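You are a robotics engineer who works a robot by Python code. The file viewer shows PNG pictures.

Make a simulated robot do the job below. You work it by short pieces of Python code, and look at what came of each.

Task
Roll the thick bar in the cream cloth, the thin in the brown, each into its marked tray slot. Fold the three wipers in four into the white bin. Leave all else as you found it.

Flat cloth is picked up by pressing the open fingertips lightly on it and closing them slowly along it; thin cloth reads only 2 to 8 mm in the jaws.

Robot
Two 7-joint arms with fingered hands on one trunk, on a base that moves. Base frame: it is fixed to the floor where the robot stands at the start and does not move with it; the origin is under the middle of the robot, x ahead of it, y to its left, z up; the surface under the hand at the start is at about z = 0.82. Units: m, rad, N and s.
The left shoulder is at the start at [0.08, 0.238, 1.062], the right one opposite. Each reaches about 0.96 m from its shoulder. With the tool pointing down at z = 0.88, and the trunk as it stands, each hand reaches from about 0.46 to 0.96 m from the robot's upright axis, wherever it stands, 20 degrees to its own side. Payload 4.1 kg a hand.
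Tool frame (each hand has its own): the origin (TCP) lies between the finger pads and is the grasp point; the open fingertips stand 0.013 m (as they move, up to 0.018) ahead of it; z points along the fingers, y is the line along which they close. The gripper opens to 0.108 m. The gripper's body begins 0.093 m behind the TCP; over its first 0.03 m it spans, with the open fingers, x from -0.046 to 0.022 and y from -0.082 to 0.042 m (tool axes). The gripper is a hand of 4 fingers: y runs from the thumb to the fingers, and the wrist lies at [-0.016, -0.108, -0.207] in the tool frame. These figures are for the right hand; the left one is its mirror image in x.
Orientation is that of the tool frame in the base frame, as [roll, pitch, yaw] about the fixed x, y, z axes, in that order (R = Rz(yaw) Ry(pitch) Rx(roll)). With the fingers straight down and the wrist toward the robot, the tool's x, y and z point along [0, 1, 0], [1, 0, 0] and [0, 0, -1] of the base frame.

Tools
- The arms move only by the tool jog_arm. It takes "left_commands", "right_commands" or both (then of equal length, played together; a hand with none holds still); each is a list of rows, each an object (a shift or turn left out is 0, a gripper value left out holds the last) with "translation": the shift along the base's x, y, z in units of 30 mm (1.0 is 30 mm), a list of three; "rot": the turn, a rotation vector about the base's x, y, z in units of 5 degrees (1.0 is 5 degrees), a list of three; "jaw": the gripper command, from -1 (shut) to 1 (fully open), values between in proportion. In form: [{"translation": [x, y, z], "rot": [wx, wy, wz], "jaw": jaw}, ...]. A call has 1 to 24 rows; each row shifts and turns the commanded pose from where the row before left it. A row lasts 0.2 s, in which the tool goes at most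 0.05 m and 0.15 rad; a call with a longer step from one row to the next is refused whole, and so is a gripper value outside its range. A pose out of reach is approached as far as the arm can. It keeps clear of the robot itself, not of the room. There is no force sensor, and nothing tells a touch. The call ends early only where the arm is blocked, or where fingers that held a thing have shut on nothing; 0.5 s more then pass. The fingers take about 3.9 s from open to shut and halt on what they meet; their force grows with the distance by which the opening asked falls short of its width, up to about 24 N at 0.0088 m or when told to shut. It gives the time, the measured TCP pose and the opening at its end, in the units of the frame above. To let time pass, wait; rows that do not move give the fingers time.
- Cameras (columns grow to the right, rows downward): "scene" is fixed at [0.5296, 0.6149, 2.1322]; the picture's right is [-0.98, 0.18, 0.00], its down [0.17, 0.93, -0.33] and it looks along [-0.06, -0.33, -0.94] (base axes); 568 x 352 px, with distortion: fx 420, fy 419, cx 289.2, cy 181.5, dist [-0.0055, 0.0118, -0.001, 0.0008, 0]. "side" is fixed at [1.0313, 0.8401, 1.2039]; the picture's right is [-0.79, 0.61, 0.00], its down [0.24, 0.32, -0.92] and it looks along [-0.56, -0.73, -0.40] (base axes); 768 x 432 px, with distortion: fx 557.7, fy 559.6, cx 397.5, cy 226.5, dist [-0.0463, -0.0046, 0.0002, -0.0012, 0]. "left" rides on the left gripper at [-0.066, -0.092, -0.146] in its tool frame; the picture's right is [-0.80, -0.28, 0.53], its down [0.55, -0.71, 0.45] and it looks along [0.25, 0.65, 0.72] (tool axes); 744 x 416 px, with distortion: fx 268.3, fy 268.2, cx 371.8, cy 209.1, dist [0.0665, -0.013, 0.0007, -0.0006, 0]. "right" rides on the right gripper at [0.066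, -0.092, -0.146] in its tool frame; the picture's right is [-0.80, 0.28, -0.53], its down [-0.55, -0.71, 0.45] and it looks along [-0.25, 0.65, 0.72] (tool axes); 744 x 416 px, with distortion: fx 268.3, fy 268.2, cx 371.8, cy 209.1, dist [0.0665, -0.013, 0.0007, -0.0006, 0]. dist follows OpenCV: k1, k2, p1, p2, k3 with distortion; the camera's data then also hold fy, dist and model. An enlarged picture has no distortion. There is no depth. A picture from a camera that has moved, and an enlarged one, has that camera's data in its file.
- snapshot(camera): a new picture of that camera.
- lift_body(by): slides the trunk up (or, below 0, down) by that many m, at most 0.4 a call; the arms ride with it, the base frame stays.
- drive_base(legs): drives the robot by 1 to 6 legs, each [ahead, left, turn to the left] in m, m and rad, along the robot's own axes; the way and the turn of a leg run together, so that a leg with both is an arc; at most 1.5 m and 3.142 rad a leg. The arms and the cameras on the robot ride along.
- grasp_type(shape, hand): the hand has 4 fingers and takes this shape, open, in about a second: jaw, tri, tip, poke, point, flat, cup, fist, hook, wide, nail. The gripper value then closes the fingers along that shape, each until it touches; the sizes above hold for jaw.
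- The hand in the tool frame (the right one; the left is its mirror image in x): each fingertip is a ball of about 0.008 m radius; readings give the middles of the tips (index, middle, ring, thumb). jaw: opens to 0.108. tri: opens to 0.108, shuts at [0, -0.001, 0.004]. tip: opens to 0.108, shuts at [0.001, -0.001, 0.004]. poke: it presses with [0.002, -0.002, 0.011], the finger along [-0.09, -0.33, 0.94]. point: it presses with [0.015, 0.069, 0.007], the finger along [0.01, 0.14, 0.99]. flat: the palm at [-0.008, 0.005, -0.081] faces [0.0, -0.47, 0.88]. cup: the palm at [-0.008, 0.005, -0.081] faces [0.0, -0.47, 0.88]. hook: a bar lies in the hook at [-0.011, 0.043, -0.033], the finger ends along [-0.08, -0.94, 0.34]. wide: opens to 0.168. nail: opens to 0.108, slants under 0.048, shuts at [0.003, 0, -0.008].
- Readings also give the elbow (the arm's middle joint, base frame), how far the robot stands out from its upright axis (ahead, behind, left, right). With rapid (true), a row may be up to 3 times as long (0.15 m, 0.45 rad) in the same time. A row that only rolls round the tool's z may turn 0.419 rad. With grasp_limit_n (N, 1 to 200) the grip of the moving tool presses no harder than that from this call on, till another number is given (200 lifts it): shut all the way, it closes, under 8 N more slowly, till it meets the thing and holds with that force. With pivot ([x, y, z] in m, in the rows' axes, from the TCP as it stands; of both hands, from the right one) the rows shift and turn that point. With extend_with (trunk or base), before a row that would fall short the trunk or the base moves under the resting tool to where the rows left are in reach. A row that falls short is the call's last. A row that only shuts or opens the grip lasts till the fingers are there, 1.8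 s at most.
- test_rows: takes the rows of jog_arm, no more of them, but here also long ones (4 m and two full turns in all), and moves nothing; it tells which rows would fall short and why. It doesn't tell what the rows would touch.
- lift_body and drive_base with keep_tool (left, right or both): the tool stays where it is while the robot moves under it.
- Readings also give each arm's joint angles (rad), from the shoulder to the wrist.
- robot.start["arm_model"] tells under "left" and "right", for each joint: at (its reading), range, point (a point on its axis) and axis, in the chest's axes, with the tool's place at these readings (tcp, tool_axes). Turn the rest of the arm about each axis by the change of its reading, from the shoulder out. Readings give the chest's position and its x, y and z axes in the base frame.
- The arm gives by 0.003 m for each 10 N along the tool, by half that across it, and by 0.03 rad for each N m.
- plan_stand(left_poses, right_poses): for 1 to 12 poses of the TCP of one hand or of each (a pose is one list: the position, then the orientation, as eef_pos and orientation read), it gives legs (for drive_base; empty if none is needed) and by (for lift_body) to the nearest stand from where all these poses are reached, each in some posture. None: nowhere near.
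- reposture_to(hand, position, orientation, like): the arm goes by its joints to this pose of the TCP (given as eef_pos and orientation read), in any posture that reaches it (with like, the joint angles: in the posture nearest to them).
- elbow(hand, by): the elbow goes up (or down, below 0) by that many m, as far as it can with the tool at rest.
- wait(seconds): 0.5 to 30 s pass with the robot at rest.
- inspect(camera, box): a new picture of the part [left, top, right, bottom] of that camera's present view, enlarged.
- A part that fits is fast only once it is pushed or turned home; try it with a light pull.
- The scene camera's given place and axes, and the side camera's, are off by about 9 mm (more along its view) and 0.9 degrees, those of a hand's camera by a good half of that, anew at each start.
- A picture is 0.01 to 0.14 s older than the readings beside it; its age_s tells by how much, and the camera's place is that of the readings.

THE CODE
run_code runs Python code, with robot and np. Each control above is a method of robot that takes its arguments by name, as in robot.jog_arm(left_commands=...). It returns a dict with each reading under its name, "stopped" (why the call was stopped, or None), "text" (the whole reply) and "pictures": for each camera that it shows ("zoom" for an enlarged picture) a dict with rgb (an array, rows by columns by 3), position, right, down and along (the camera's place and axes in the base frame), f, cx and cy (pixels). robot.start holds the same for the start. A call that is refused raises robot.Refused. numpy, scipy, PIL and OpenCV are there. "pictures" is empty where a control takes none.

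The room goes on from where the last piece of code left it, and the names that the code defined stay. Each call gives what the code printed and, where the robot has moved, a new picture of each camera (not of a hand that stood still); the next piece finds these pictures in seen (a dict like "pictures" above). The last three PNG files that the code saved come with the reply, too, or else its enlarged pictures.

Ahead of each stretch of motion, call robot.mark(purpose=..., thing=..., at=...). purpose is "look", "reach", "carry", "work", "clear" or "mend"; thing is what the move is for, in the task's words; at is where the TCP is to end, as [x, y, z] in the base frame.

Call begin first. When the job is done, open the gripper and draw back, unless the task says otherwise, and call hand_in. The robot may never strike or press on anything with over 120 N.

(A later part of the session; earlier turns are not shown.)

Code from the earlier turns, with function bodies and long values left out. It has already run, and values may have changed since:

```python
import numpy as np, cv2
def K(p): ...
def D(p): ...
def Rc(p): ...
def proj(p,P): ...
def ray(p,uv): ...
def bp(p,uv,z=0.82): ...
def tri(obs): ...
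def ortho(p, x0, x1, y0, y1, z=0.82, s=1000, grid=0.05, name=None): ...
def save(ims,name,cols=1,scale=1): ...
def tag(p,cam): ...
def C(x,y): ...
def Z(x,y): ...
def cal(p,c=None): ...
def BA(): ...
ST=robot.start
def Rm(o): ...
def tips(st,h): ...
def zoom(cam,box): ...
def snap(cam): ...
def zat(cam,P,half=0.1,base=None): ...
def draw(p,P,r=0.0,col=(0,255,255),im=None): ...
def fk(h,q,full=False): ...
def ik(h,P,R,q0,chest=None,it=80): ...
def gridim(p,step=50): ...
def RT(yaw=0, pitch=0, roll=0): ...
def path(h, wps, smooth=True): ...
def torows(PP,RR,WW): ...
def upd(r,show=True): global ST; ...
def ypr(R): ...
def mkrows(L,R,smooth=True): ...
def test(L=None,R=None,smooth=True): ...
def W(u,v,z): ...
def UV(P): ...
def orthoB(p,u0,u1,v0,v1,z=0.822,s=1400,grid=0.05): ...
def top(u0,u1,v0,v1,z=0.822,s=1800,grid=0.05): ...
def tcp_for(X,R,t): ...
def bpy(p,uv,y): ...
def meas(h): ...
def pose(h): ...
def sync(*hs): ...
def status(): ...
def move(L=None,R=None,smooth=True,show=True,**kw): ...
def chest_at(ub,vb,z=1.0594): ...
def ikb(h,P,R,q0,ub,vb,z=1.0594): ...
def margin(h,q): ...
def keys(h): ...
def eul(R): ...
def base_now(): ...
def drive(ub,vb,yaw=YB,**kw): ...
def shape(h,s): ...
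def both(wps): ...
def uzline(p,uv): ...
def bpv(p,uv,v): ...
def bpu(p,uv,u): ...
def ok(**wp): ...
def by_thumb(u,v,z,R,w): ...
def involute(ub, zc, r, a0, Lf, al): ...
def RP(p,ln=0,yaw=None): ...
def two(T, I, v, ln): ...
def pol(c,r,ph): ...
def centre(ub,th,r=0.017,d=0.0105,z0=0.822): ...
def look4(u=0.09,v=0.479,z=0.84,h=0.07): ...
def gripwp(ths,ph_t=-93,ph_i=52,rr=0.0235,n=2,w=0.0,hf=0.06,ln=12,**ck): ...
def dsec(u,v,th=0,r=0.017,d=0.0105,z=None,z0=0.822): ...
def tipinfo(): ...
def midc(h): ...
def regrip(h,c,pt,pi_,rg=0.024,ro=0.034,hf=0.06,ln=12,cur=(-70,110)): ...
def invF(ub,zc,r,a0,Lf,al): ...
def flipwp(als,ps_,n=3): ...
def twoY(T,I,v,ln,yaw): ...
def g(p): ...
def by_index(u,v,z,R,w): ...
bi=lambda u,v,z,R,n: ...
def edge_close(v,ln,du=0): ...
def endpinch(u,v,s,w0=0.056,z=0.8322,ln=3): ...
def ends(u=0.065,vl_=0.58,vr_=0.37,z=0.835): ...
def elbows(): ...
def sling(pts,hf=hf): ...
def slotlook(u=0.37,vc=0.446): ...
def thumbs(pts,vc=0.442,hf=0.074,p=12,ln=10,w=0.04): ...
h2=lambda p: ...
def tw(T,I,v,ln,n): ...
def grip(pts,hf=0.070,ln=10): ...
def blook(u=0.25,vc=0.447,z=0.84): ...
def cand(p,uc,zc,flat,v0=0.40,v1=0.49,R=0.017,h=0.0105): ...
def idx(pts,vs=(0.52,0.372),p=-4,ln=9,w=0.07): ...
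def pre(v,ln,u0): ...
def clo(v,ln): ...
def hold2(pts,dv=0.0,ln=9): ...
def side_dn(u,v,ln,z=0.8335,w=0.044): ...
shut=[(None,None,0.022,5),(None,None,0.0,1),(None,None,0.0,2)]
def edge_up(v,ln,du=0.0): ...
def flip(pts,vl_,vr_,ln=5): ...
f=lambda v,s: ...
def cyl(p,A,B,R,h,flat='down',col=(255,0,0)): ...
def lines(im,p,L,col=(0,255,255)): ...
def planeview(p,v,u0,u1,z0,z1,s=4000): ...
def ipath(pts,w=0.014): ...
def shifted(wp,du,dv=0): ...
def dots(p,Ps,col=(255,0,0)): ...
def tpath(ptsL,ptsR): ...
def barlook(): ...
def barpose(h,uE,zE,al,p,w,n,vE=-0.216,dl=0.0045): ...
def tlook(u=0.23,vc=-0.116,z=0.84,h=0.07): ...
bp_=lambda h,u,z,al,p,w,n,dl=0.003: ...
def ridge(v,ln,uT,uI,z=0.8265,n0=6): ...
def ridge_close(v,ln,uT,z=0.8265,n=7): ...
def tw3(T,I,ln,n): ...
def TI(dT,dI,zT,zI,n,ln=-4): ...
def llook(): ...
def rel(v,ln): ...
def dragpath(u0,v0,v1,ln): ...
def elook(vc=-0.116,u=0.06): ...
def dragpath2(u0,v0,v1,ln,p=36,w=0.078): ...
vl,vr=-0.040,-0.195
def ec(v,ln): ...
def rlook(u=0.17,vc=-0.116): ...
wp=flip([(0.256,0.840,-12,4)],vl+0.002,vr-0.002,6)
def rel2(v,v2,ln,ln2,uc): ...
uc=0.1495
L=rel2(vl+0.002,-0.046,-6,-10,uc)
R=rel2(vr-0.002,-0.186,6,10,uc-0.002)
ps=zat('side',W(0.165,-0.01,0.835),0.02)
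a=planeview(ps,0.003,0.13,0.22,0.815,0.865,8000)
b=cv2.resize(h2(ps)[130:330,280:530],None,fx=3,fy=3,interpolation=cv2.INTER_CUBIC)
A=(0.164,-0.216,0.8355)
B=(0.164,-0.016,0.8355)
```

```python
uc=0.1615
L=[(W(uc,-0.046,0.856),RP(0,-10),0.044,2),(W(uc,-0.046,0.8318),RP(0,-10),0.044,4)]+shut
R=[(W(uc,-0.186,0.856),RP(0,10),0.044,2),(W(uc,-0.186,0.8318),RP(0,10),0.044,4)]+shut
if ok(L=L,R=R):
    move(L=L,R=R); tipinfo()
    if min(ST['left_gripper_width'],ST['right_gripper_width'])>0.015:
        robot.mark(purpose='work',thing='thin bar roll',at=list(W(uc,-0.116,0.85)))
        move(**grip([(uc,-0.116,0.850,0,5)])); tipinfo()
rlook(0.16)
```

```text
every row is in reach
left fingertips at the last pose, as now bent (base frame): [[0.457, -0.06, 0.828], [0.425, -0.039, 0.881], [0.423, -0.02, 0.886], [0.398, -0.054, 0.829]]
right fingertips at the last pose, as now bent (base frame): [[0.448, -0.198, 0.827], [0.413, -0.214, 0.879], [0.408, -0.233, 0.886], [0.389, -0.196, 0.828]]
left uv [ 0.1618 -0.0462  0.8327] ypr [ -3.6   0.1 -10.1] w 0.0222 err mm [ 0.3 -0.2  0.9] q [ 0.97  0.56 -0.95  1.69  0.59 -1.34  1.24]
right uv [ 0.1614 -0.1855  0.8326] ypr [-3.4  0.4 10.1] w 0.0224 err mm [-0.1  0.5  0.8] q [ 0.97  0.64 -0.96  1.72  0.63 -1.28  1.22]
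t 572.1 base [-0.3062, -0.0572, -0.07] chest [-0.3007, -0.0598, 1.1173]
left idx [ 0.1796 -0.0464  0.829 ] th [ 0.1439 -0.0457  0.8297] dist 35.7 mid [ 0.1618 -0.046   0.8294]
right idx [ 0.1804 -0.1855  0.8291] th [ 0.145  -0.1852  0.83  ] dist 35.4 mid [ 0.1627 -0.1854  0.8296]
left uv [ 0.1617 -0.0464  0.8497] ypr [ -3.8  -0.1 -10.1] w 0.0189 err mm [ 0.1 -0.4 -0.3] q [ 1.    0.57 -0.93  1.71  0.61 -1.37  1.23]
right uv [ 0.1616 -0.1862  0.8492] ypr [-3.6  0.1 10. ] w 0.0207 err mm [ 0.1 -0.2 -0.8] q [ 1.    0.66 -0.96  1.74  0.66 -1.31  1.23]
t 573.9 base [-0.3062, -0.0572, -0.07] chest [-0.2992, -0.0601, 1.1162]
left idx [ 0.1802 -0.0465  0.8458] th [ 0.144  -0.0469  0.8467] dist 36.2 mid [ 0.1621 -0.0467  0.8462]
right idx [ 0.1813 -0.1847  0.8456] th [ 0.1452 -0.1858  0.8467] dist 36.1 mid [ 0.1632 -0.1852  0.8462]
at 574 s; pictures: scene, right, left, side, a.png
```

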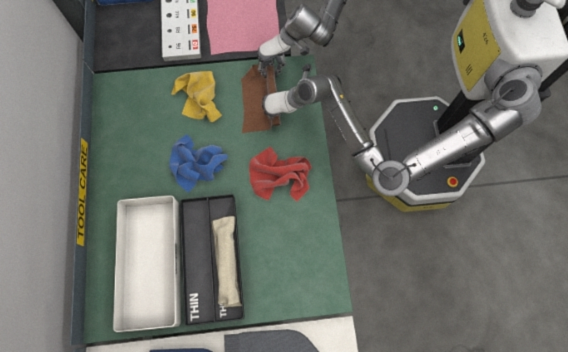

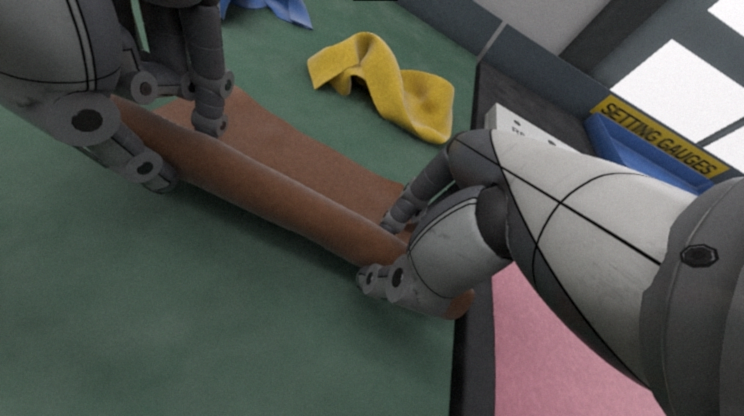

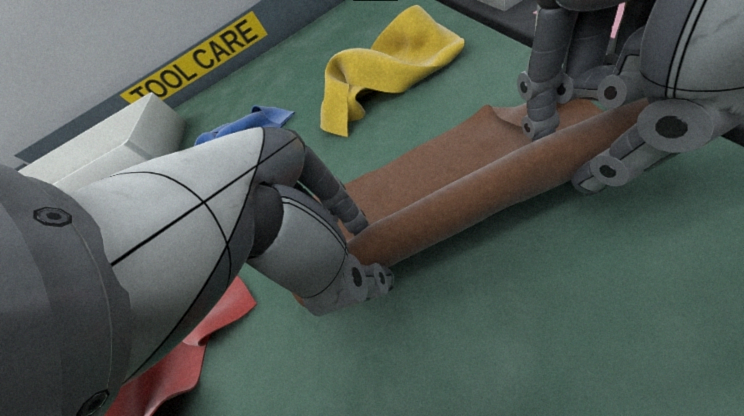

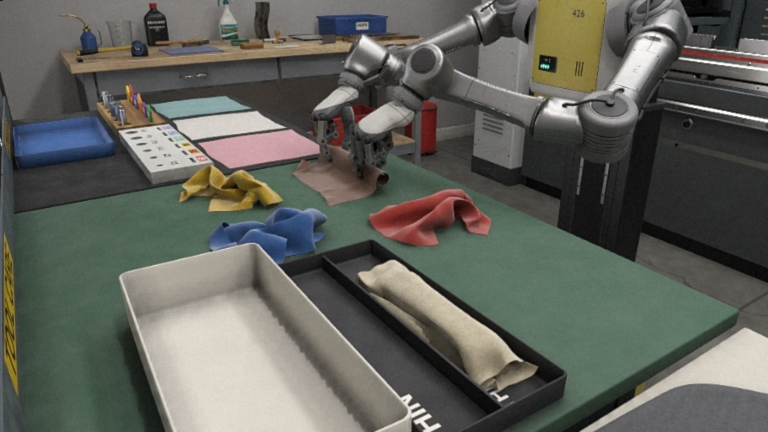

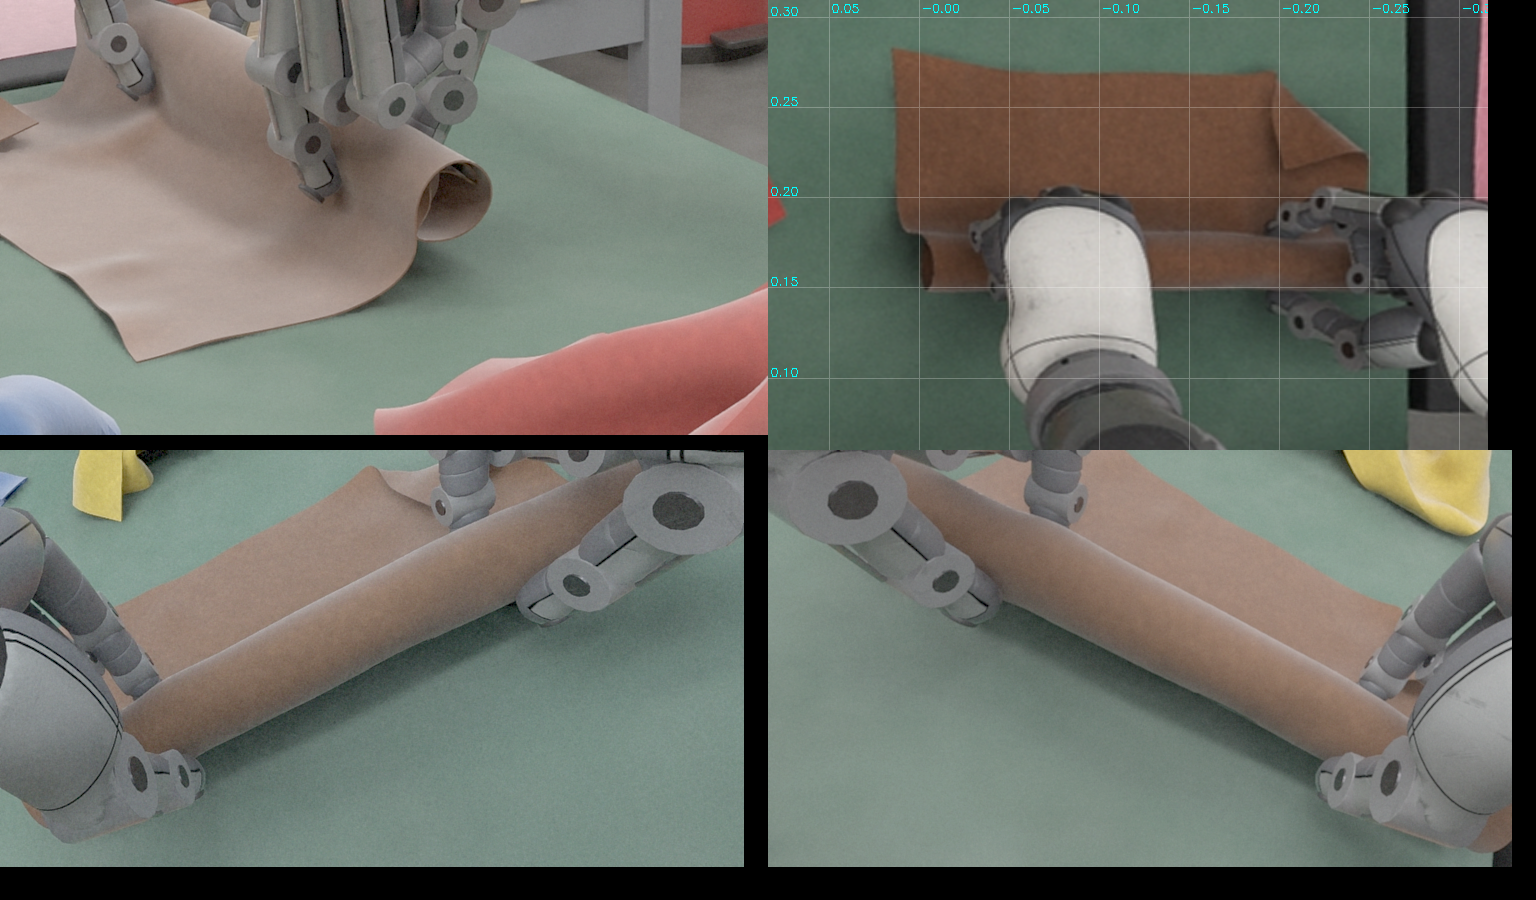

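```python
vc=-0.112
wp=grip([(0.150,-0.115,0.905,0,4),(0.085,vc,0.952,3,5),(-0.010,vc,0.950,8,5),(-0.030,vc,0.925,10,3),(-0.028,vc,0.902,10,3)])
wp2=grip([(0.010,vc,0.893,8,3),(0.045,vc,0.866,5,4),(0.060,vc,0.845,3,3)])
if ok(L=wp['L']+wp2['L'],R=wp['R']+wp2['R']):
    robot.mark(purpose='work',thing='thin bar roll',at=list(W(0.06,vc,0.834)))
    move(**wp); tipinfo(); elbows()
save([g(zat('side',W(0.0,-0.08,0.86),0.07)),top(-0.1,0.15,vc-0.2,vc+0.2),g(zat('left',W(-0.02,vc-0.02,0.85),0.1)),g(zat('right',W(-0.02,vc+0.02,0.85),0.1))],'a.png',2)
```

```text
every row is in reach
left fingertips at the last pose, as now bent (base frame): [[0.346, -0.048, 0.842], [0.323, -0.026, 0.906], [0.321, -0.007, 0.91], [0.31, -0.046, 0.841]]
right fingertips at the last pose, as now bent (base frame): [[0.338, -0.186, 0.842], [0.311, -0.205, 0.905], [0.307, -0.224, 0.91], [0.302, -0.184, 0.842]]
left uv [-0.0277 -0.0421  0.9019] ypr [-5.7 10.3 -9.9] w 0.0187 err mm [ 0.2 -0.2 -0.1] q [ 0.85  0.69 -1.03  2.43  0.32 -1.76  1.55]
right uv [-0.028  -0.1822  0.9018] ypr [-1.9 10.2  9.9] w 0.0205 err mm [-0.  -0.2 -0.2] q [ 0.85  0.78 -1.03  2.46  0.36 -1.69  1.56]
t 578.4 base [-0.3062, -0.0572, -0.07] chest [-0.3007, -0.0599, 1.1176]
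left idx [-0.0089 -0.0422  0.9014] th [-0.0446 -0.0426  0.8957] dist 36.2 mid [-0.0268 -0.0424  0.8986]
right idx [-0.0087 -0.1823  0.9014] th [-0.0437 -0.1818  0.8965] dist 35.3 mid [-0.0262 -0.182   0.899 ]
left elbow [-0.1958  0.3196  0.944 ]
right elbow [-0.2118 -0.5494  0.962 ]
at 579 s; pictures: scene, right, left, side, a.png
```

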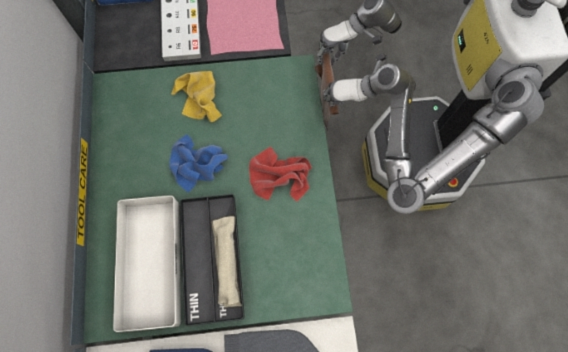

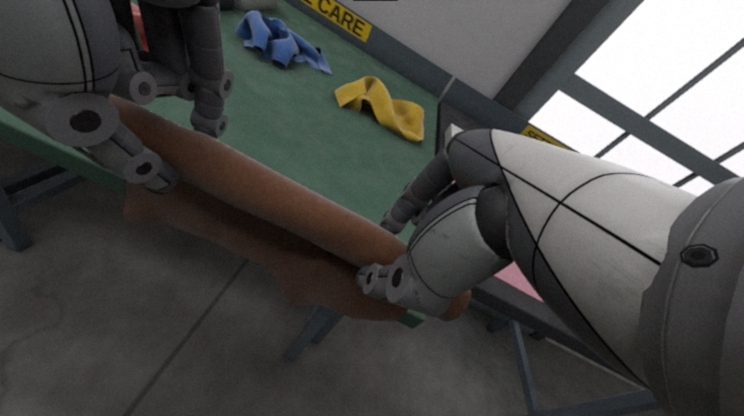

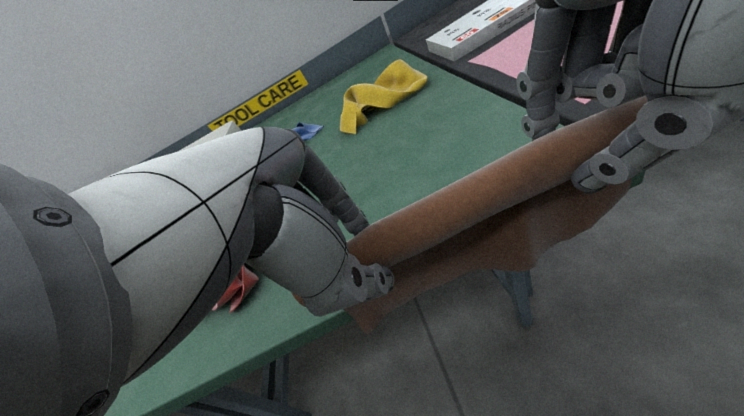

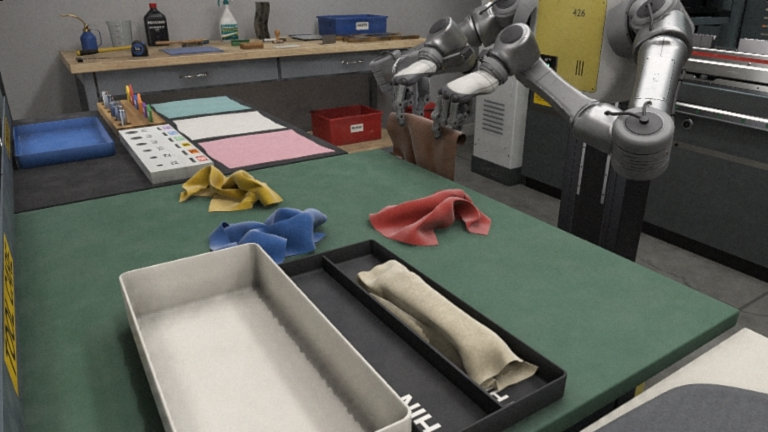

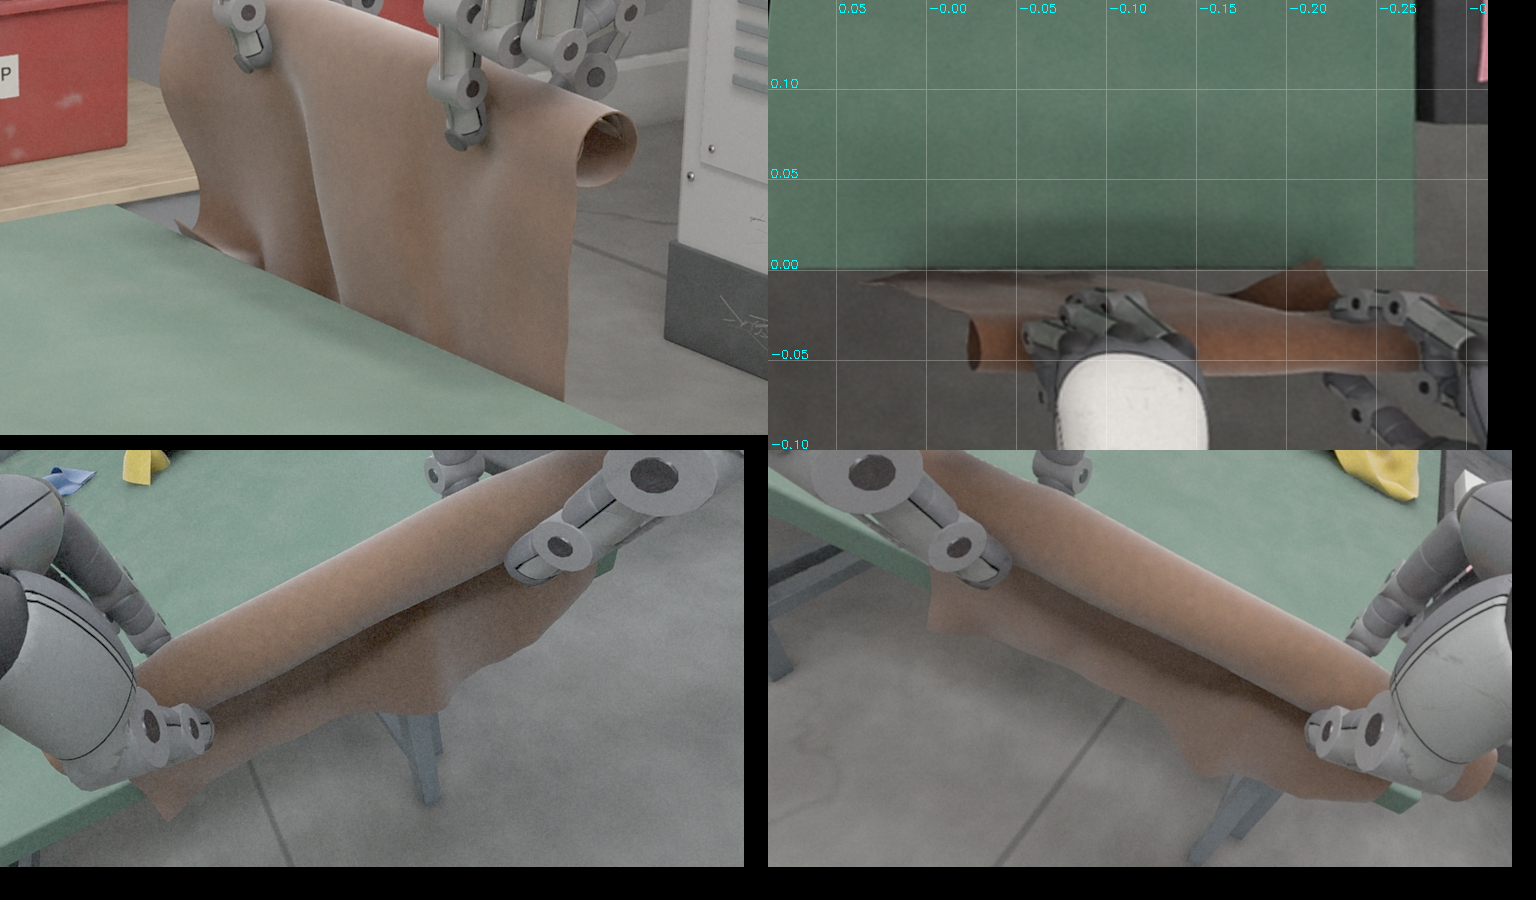

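```python
for u,z,p in[(-0.050,0.897,22),(-0.047,0.897,28),(-0.045,0.9,15)]:
    wp=grip([(u,vc,z,p,4)])
    if ok(**wp):
        move(**wp); tipinfo(); break
save([g(zat('side',W(0.0,-0.08,0.86),0.07)),top(-0.1,0.15,vc-0.2,vc+0.2),g(zat('left',W(-0.02,vc-0.02,0.85),0.1)),g(zat('right',W(-0.02,vc+0.02,0.85),0.1))],'a.png',2)
```

```text
every row is in reach
left fingertips at the last pose, as now bent (base frame): [[0.236, -0.041, 0.901], [0.193, -0.017, 0.953], [0.19, 0.002, 0.956], [0.202, -0.038, 0.888]]
right fingertips at the last pose, as now bent (base frame): [[0.227, -0.179, 0.9], [0.182, -0.196, 0.952], [0.176, -0.215, 0.955], [0.194, -0.177, 0.889]]
left uv [-0.0498 -0.0419  0.8975] ypr [-7.7 22.4 -9.5] w 0.0187 err mm [0.2 0.1 0.5] q [ 0.79  0.7  -1.2   2.49 -0.05 -1.76  1.57]
right uv [-0.0501 -0.1819  0.8972] ypr [ 0.  22.4  9.3] w 0.0202 err mm [-0.1  0.2  0.2] q [ 0.72  0.74 -1.13  2.52 -0.06 -1.7   1.5 ]
t 580.8 base [-0.3062, -0.0572, -0.07] chest [-0.3013, -0.0599, 1.1173]
left idx [-0.0316 -0.0424  0.9004] th [-0.0651 -0.0424  0.888 ] dist 35.7 mid [-0.0484 -0.0424  0.8942]
right idx [-0.0311 -0.182   0.9008] th [-0.0643 -0.1814  0.8887] dist 35.3 mid [-0.0477 -0.1817  0.8948]
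at 584 s; pictures: scene, right, left, side, a.png
```

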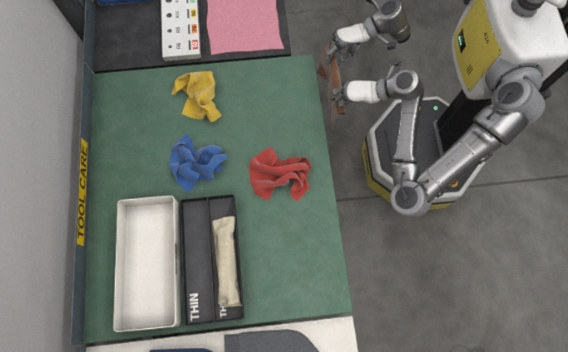

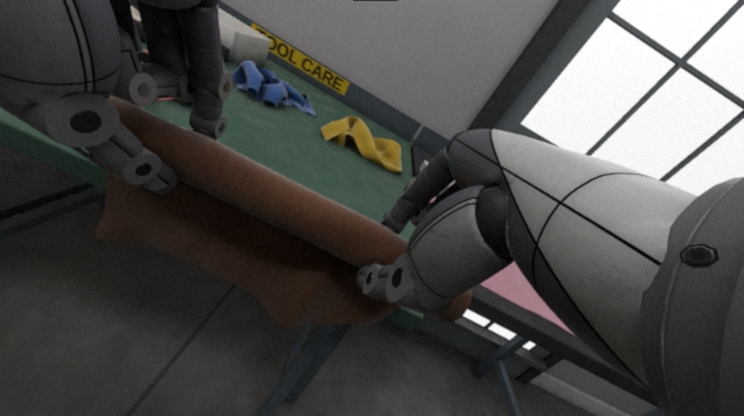

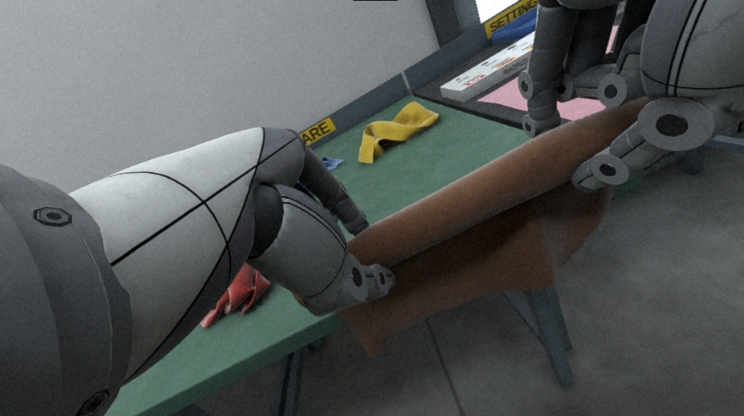

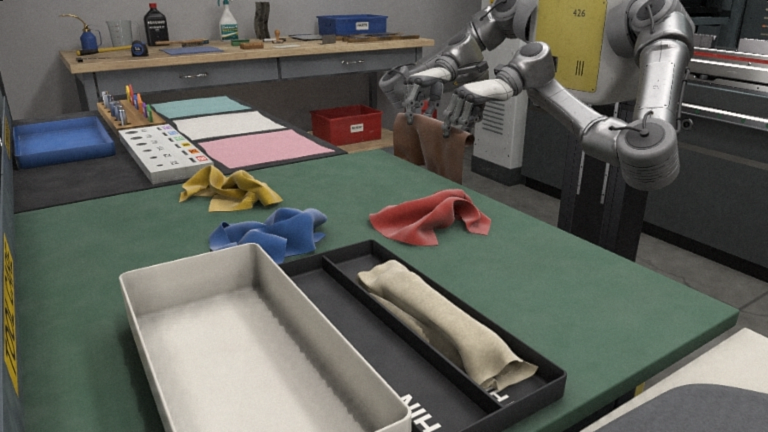

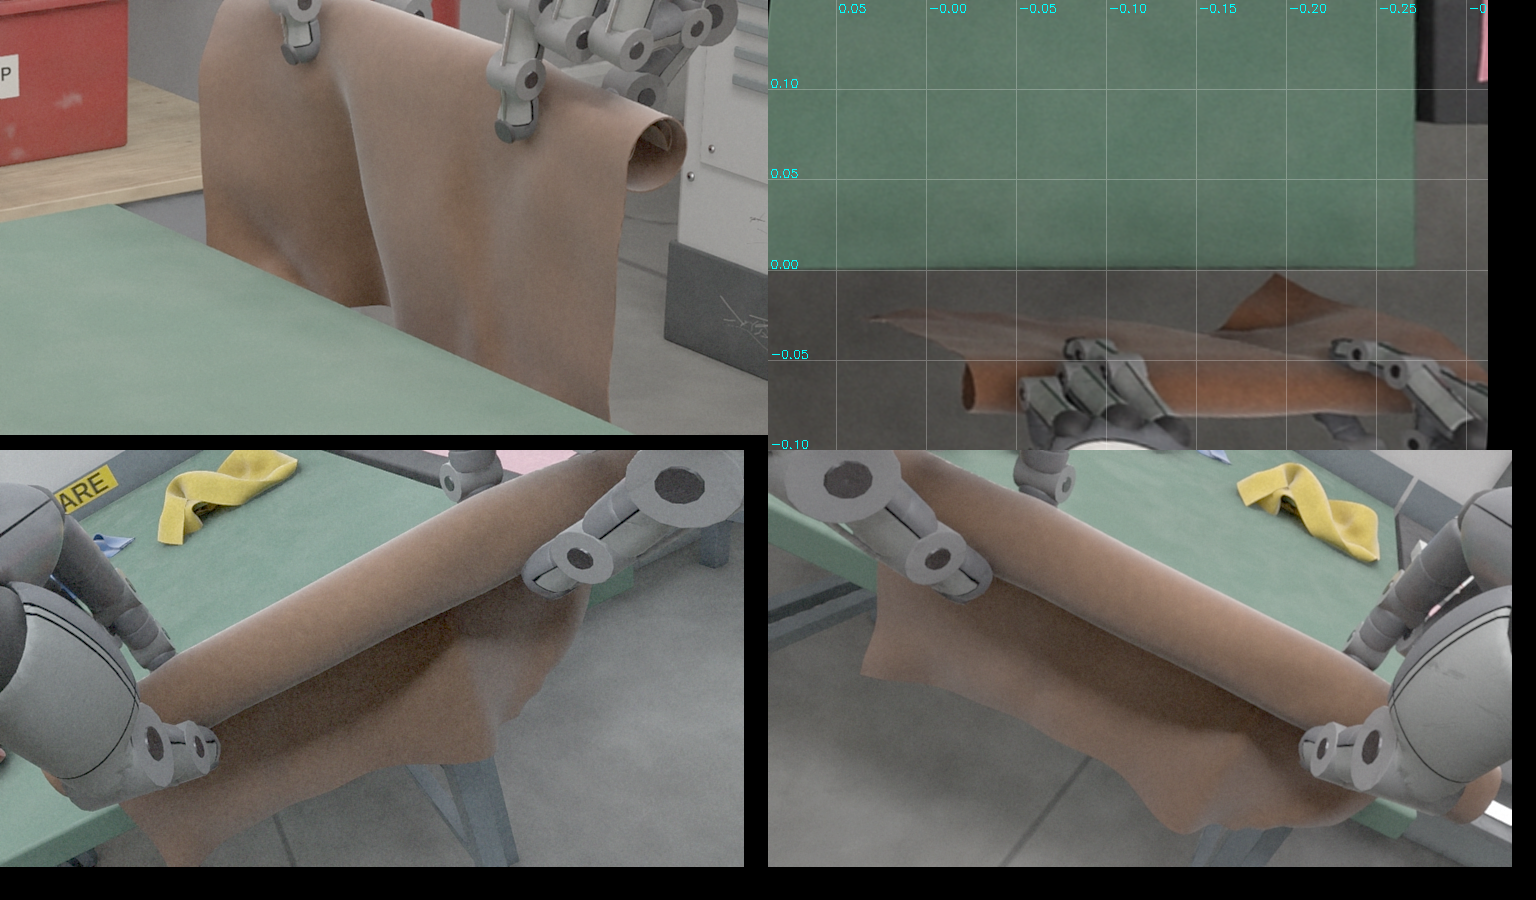

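```python
wp=grip([(-0.047,vc,0.866,21,4),(-0.020,vc,0.860,15,3),(0.018,vc,0.860,9,4),(0.048,vc,0.852,5,4),(0.059,vc,0.8345,3,4)])
if ok(**wp):
    move(**wp); tipinfo(); elbows()
save([g(zat('side',W(0.04,-0.06,0.84),0.05)),top(-0.1,0.15,vc-0.2,vc+0.2),g(zat('left',W(0.02,vc-0.02,0.83),0.1)),g(zat('right',W(0.02,vc+0.02,0.83),0.1))],'a.png',2)
```

```text
every row is in reach
left fingertips at the last pose, as now bent (base frame): [[0.344, -0.048, 0.832], [0.322, -0.026, 0.896], [0.32, -0.007, 0.9], [0.308, -0.046, 0.831]]
right fingertips at the last pose, as now bent (base frame): [[0.336, -0.186, 0.832], [0.31, -0.205, 0.895], [0.305, -0.224, 0.899], [0.301, -0.184, 0.832]]
left uv [ 0.0592 -0.0421  0.8345] ypr [ -4.3   3.2 -10. ] w 0.018 err mm [ 0.2 -0.2  0. ] q [ 0.88  0.69 -1.04  2.08  0.45 -1.47  1.46]
right uv [ 0.0589 -0.1822  0.8358] ypr [-3.5  3.1 10.1] w 0.0202 err mm [-0.1 -0.2  1.3] q [ 0.83  0.72 -0.99  2.1   0.46 -1.45  1.4 ]
t 588.7 base [-0.3062, -0.0572, -0.07] chest [-0.3005, -0.0599, 1.1177]
left idx [ 0.0775 -0.0426  0.8313] th [ 0.0412 -0.0424  0.8306] dist 36.3 mid [ 0.0594 -0.0425  0.831 ]
right idx [ 0.078  -0.1824  0.833 ] th [ 0.0427 -0.1817  0.8325] dist 35.3 mid [ 0.0604 -0.182   0.8328]
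left elbow [-0.1895  0.316   0.95  ]
right elbow [-0.2081 -0.5301  0.944 ]
at 589 s; pictures: scene, right, left, side, a.png
```

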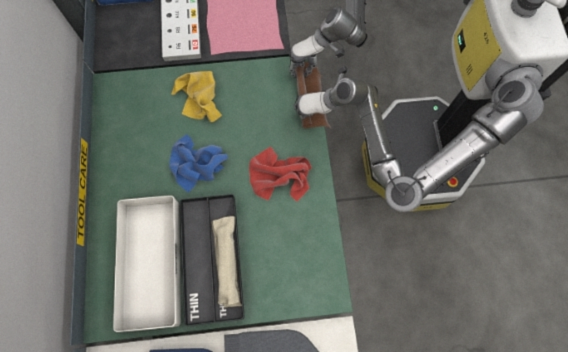

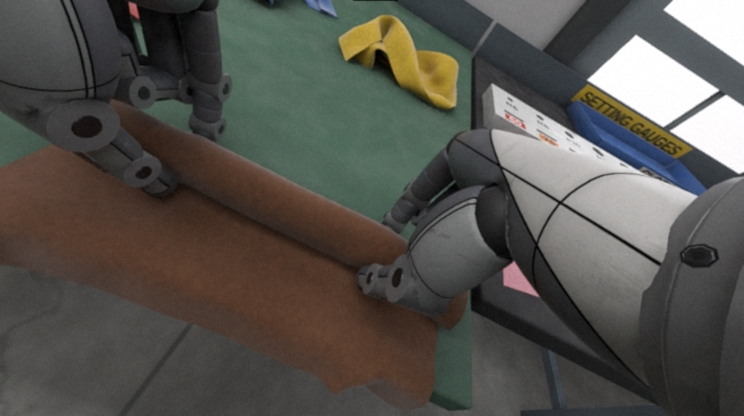

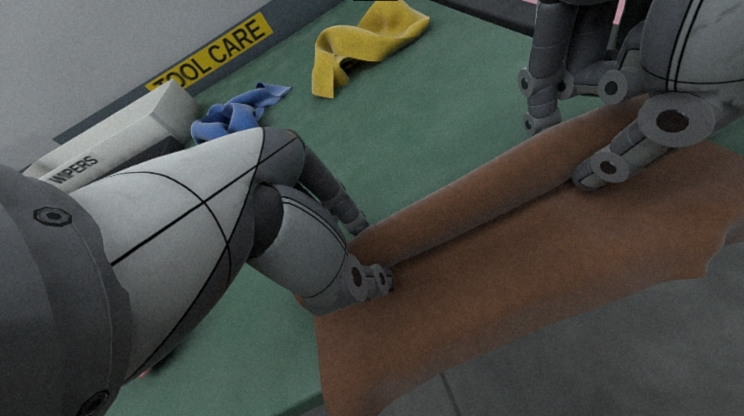

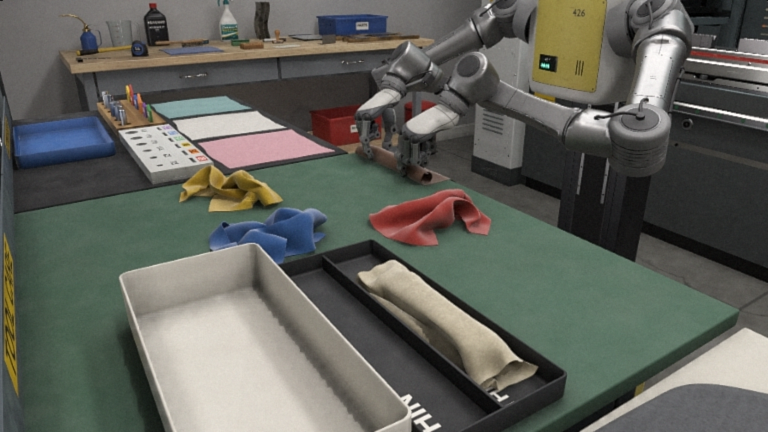

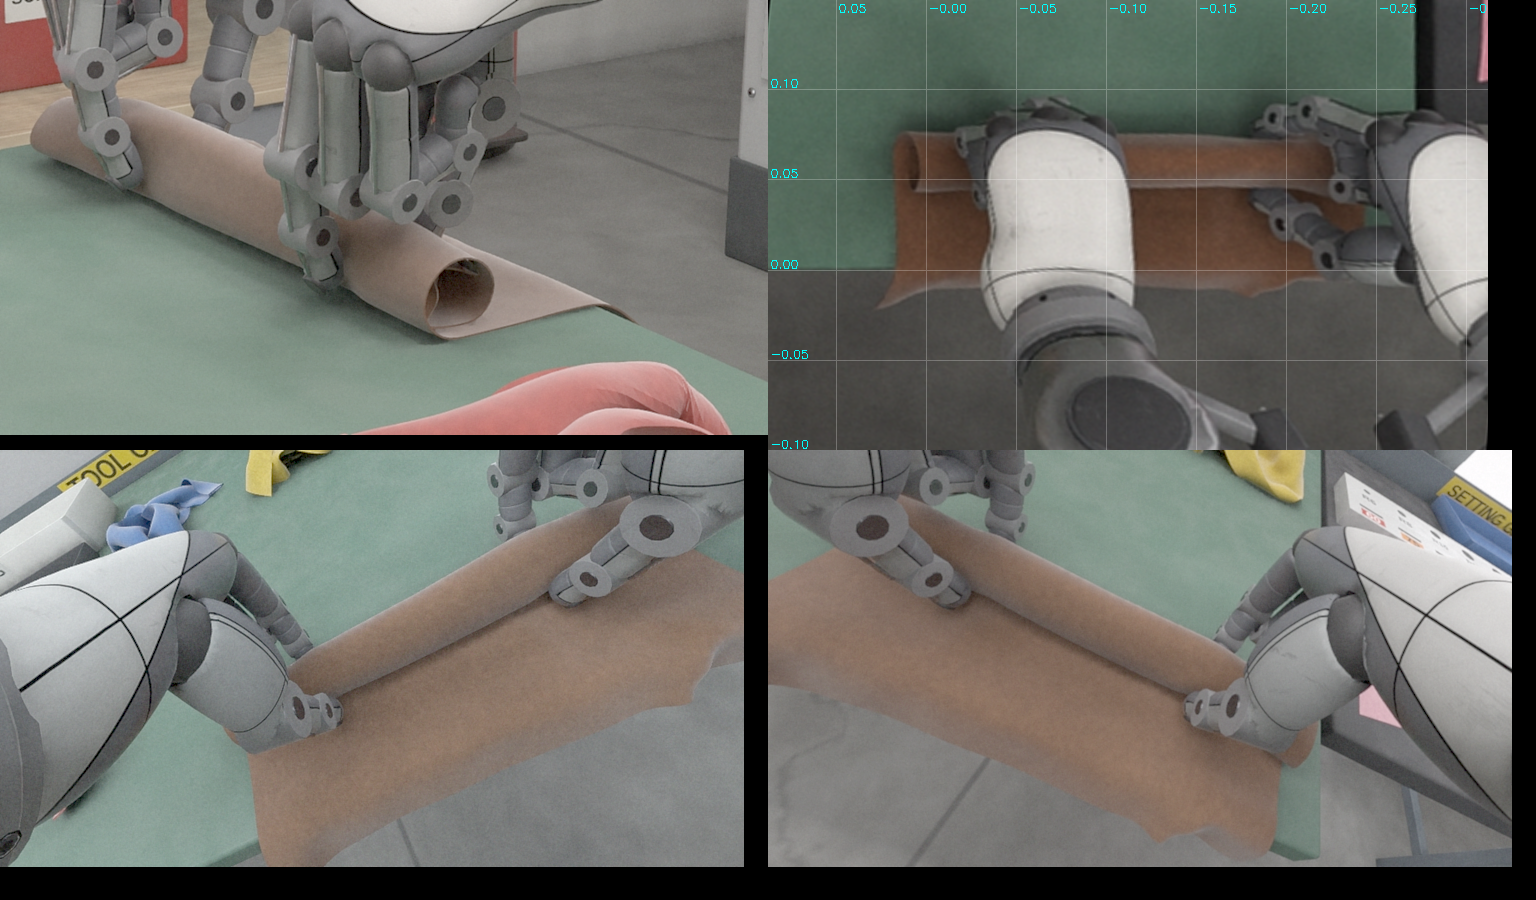

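```python
vl,vr=-0.040,-0.188
def rel3(v0,v,ln0,ln):
    return [(W(0.059,v0,0.8355),RP(3,ln0),0.042,5),(W(0.055,v0,0.868),RP(8,ln0),0.052,3),(W(-0.005,v,0.868),RP(32,ln),0.052,4),(by_thumb(-0.048,v,0.790,RP(55,ln),0.052),RP(55,ln),0.052,5)]
L=rel3(vc+0.07,vl,-10,-6);R=rel3(vc-0.07,vr,10,6)
if ok(L=L+edge_up(vl,-6),R=R+edge_up(vr,6)):
    robot.mark(purpose='reach',thing='brown cloth',at=list(W(-0.009,-0.114,0.83)))
    move(L=L,R=R); tipinfo()
save([g(zat('side',W(0.04,-0.06,0.84),0.05)),top(-0.1,0.15,vc-0.2,vc+0.2),g(zat('left',W(0.0,vc-0.03,0.81),0.08)),g(zat('right',W(0.0,vc+0.02,0.81),0.08))],'a.png',2)
```

```text
every row is in reach
left fingertips at the last pose, as now bent (base frame): [[0.272, -0.041, 0.843], [0.207, -0.021, 0.865], [0.202, -0.002, 0.865], [0.25, -0.039, 0.814]]
right fingertips at the last pose, as now bent (base frame): [[0.263, -0.188, 0.843], [0.195, -0.199, 0.864], [0.188, -0.217, 0.865], [0.241, -0.186, 0.816]]
left uv [-0.0306 -0.0402  0.8206] ypr [-8.9 55.3 -3.3] w 0.0488 err mm [-0.1 -0.5  0.4] q [ 0.62  0.67 -1.51  2.05 -0.98 -1.52  1.81]
right uv [-0.031  -0.1889  0.8205] ypr [ 0.9 55.2  3.3] w 0.0499 err mm [-0.5 -0.5  0.3] q [ 0.48  0.72 -1.36  2.07 -1.04 -1.37  1.77]
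t 598.2 base [-0.3062, -0.0572, -0.07] chest [-0.3021, -0.06, 1.1182]
left idx [-0.0074 -0.0409  0.8448] th [-0.0475 -0.0368  0.7904] dist 67.7 mid [-0.0274 -0.0388  0.8176]
right idx [-0.0074 -0.1884  0.8445] th [-0.0475 -0.1919  0.7907] dist 67.2 mid [-0.0274 -0.1901  0.8176]
at 598 s; pictures: scene, right, left, side, a.png
```

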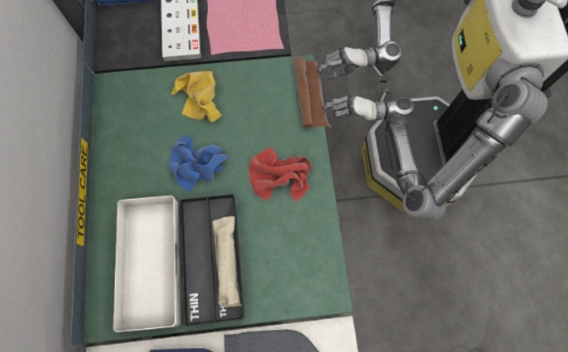

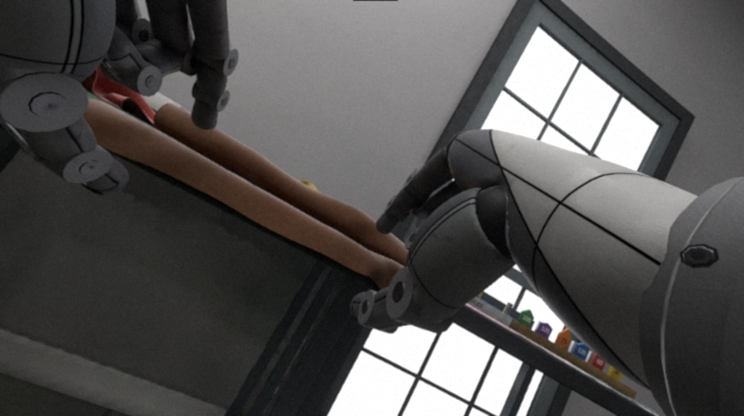

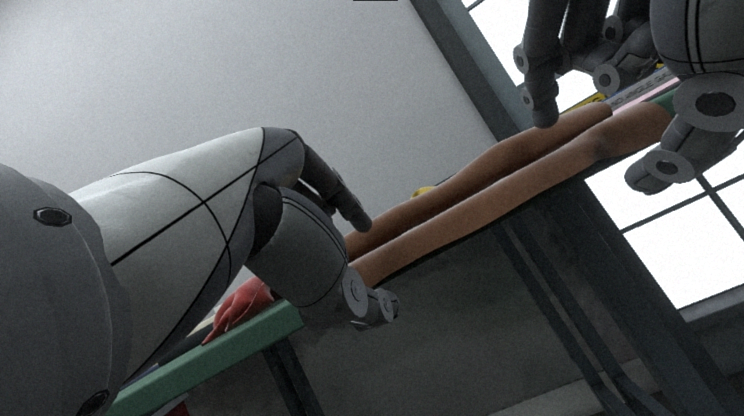

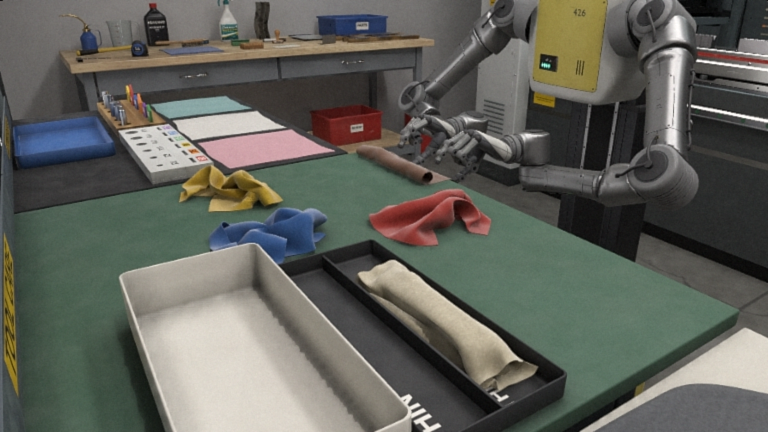

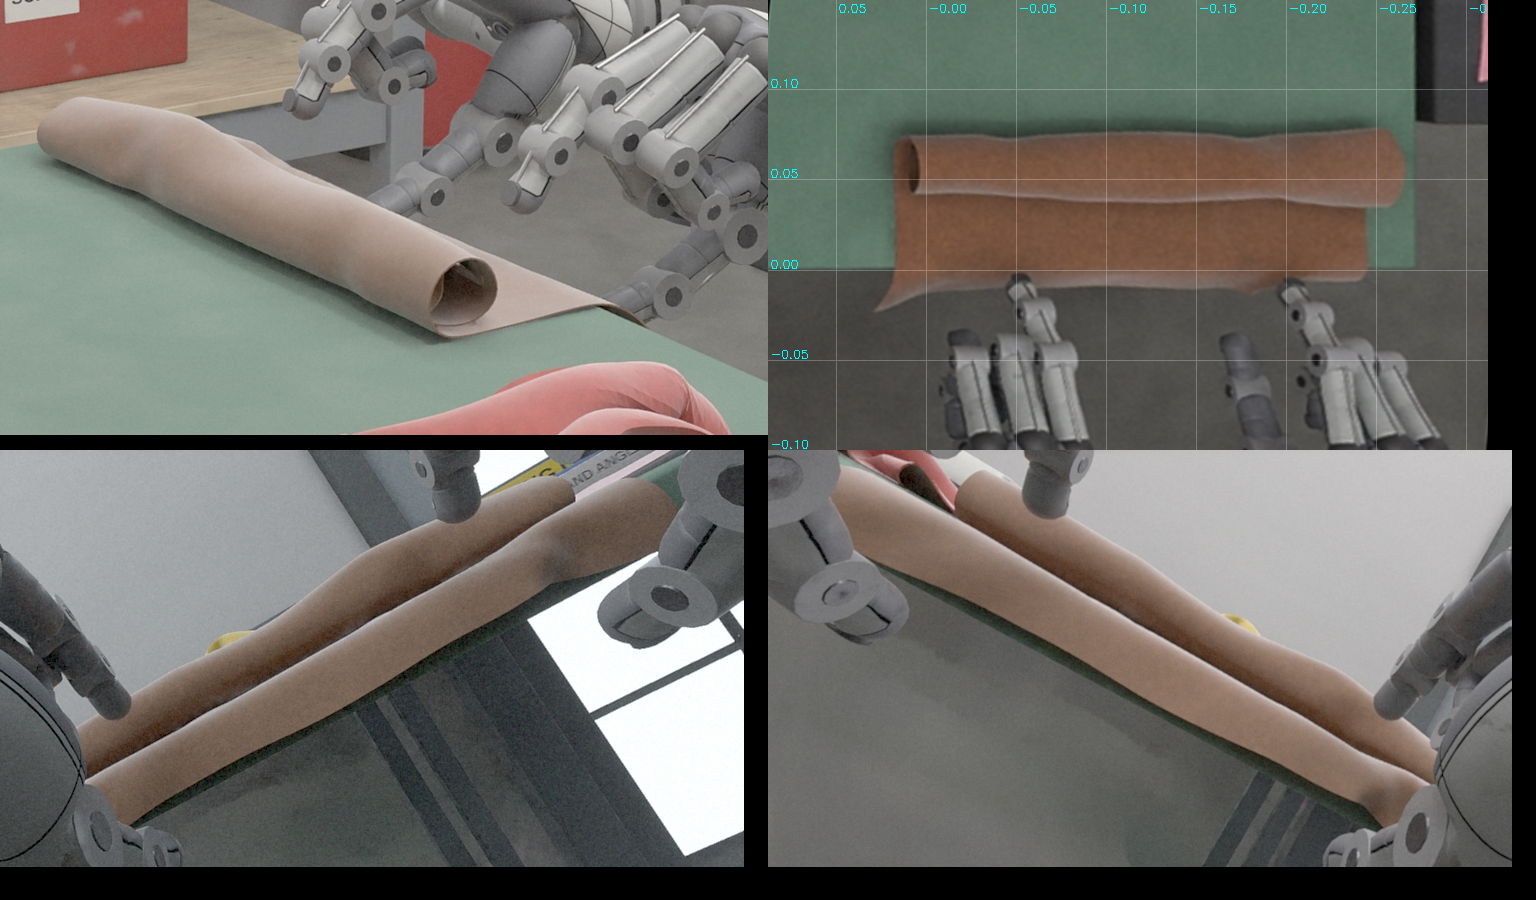

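```python
vl,vr=-0.032,-0.178
L=edge_up(vl,-8);R=edge_up(vr,8)
if ok(L=L,R=R):
    move(L=L,R=R); tipinfo()
save([g(zat('side',W(0.03,-0.06,0.84),0.05)),top(-0.1,0.15,vc-0.2,vc+0.2),g(zat('left',W(0.0,vc-0.03,0.825),0.08)),g(zat('right',W(0.0,vc+0.02,0.825),0.08))],'a.png',2)
```

```text
every row is in reach
left fingertips at the last pose, as now bent (base frame): [[0.281, -0.034, 0.855], [0.217, -0.012, 0.855], [0.211, 0.007, 0.856], [0.242, -0.028, 0.801]]
right fingertips at the last pose, as now bent (base frame): [[0.272, -0.178, 0.854], [0.205, -0.191, 0.855], [0.197, -0.209, 0.856], [0.232, -0.179, 0.8]]
left uv [-0.0088 -0.0322  0.8304] ypr [-10.1  55.3  -4.5] w 0.0 err mm [ 0.2 -0.2  0.4] q [ 0.64  0.71 -1.47  2.05 -0.94 -1.45  1.85]
right uv [-0.009  -0.1785  0.8301] ypr [ 2.8 55.3  4.8] w 0.0 err mm [-0.  -0.5  0.1] q [ 0.54  0.72 -1.35  2.05 -0.99 -1.32  1.8 ]
t 602.3 base [-0.3062, -0.0572, -0.07] chest [-0.302, -0.0598, 1.1173]
left idx [-0.0017 -0.0348  0.8316] th [-0.0108 -0.034   0.8191] dist 15.5 mid [-0.0062 -0.0344  0.8254]
right idx [-0.0012 -0.1766  0.8333] th [-0.01   -0.177   0.8202] dist 15.8 mid [-0.0056 -0.1768  0.8268]
at 604 s; pictures: scene, right, left, side, a.png
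```

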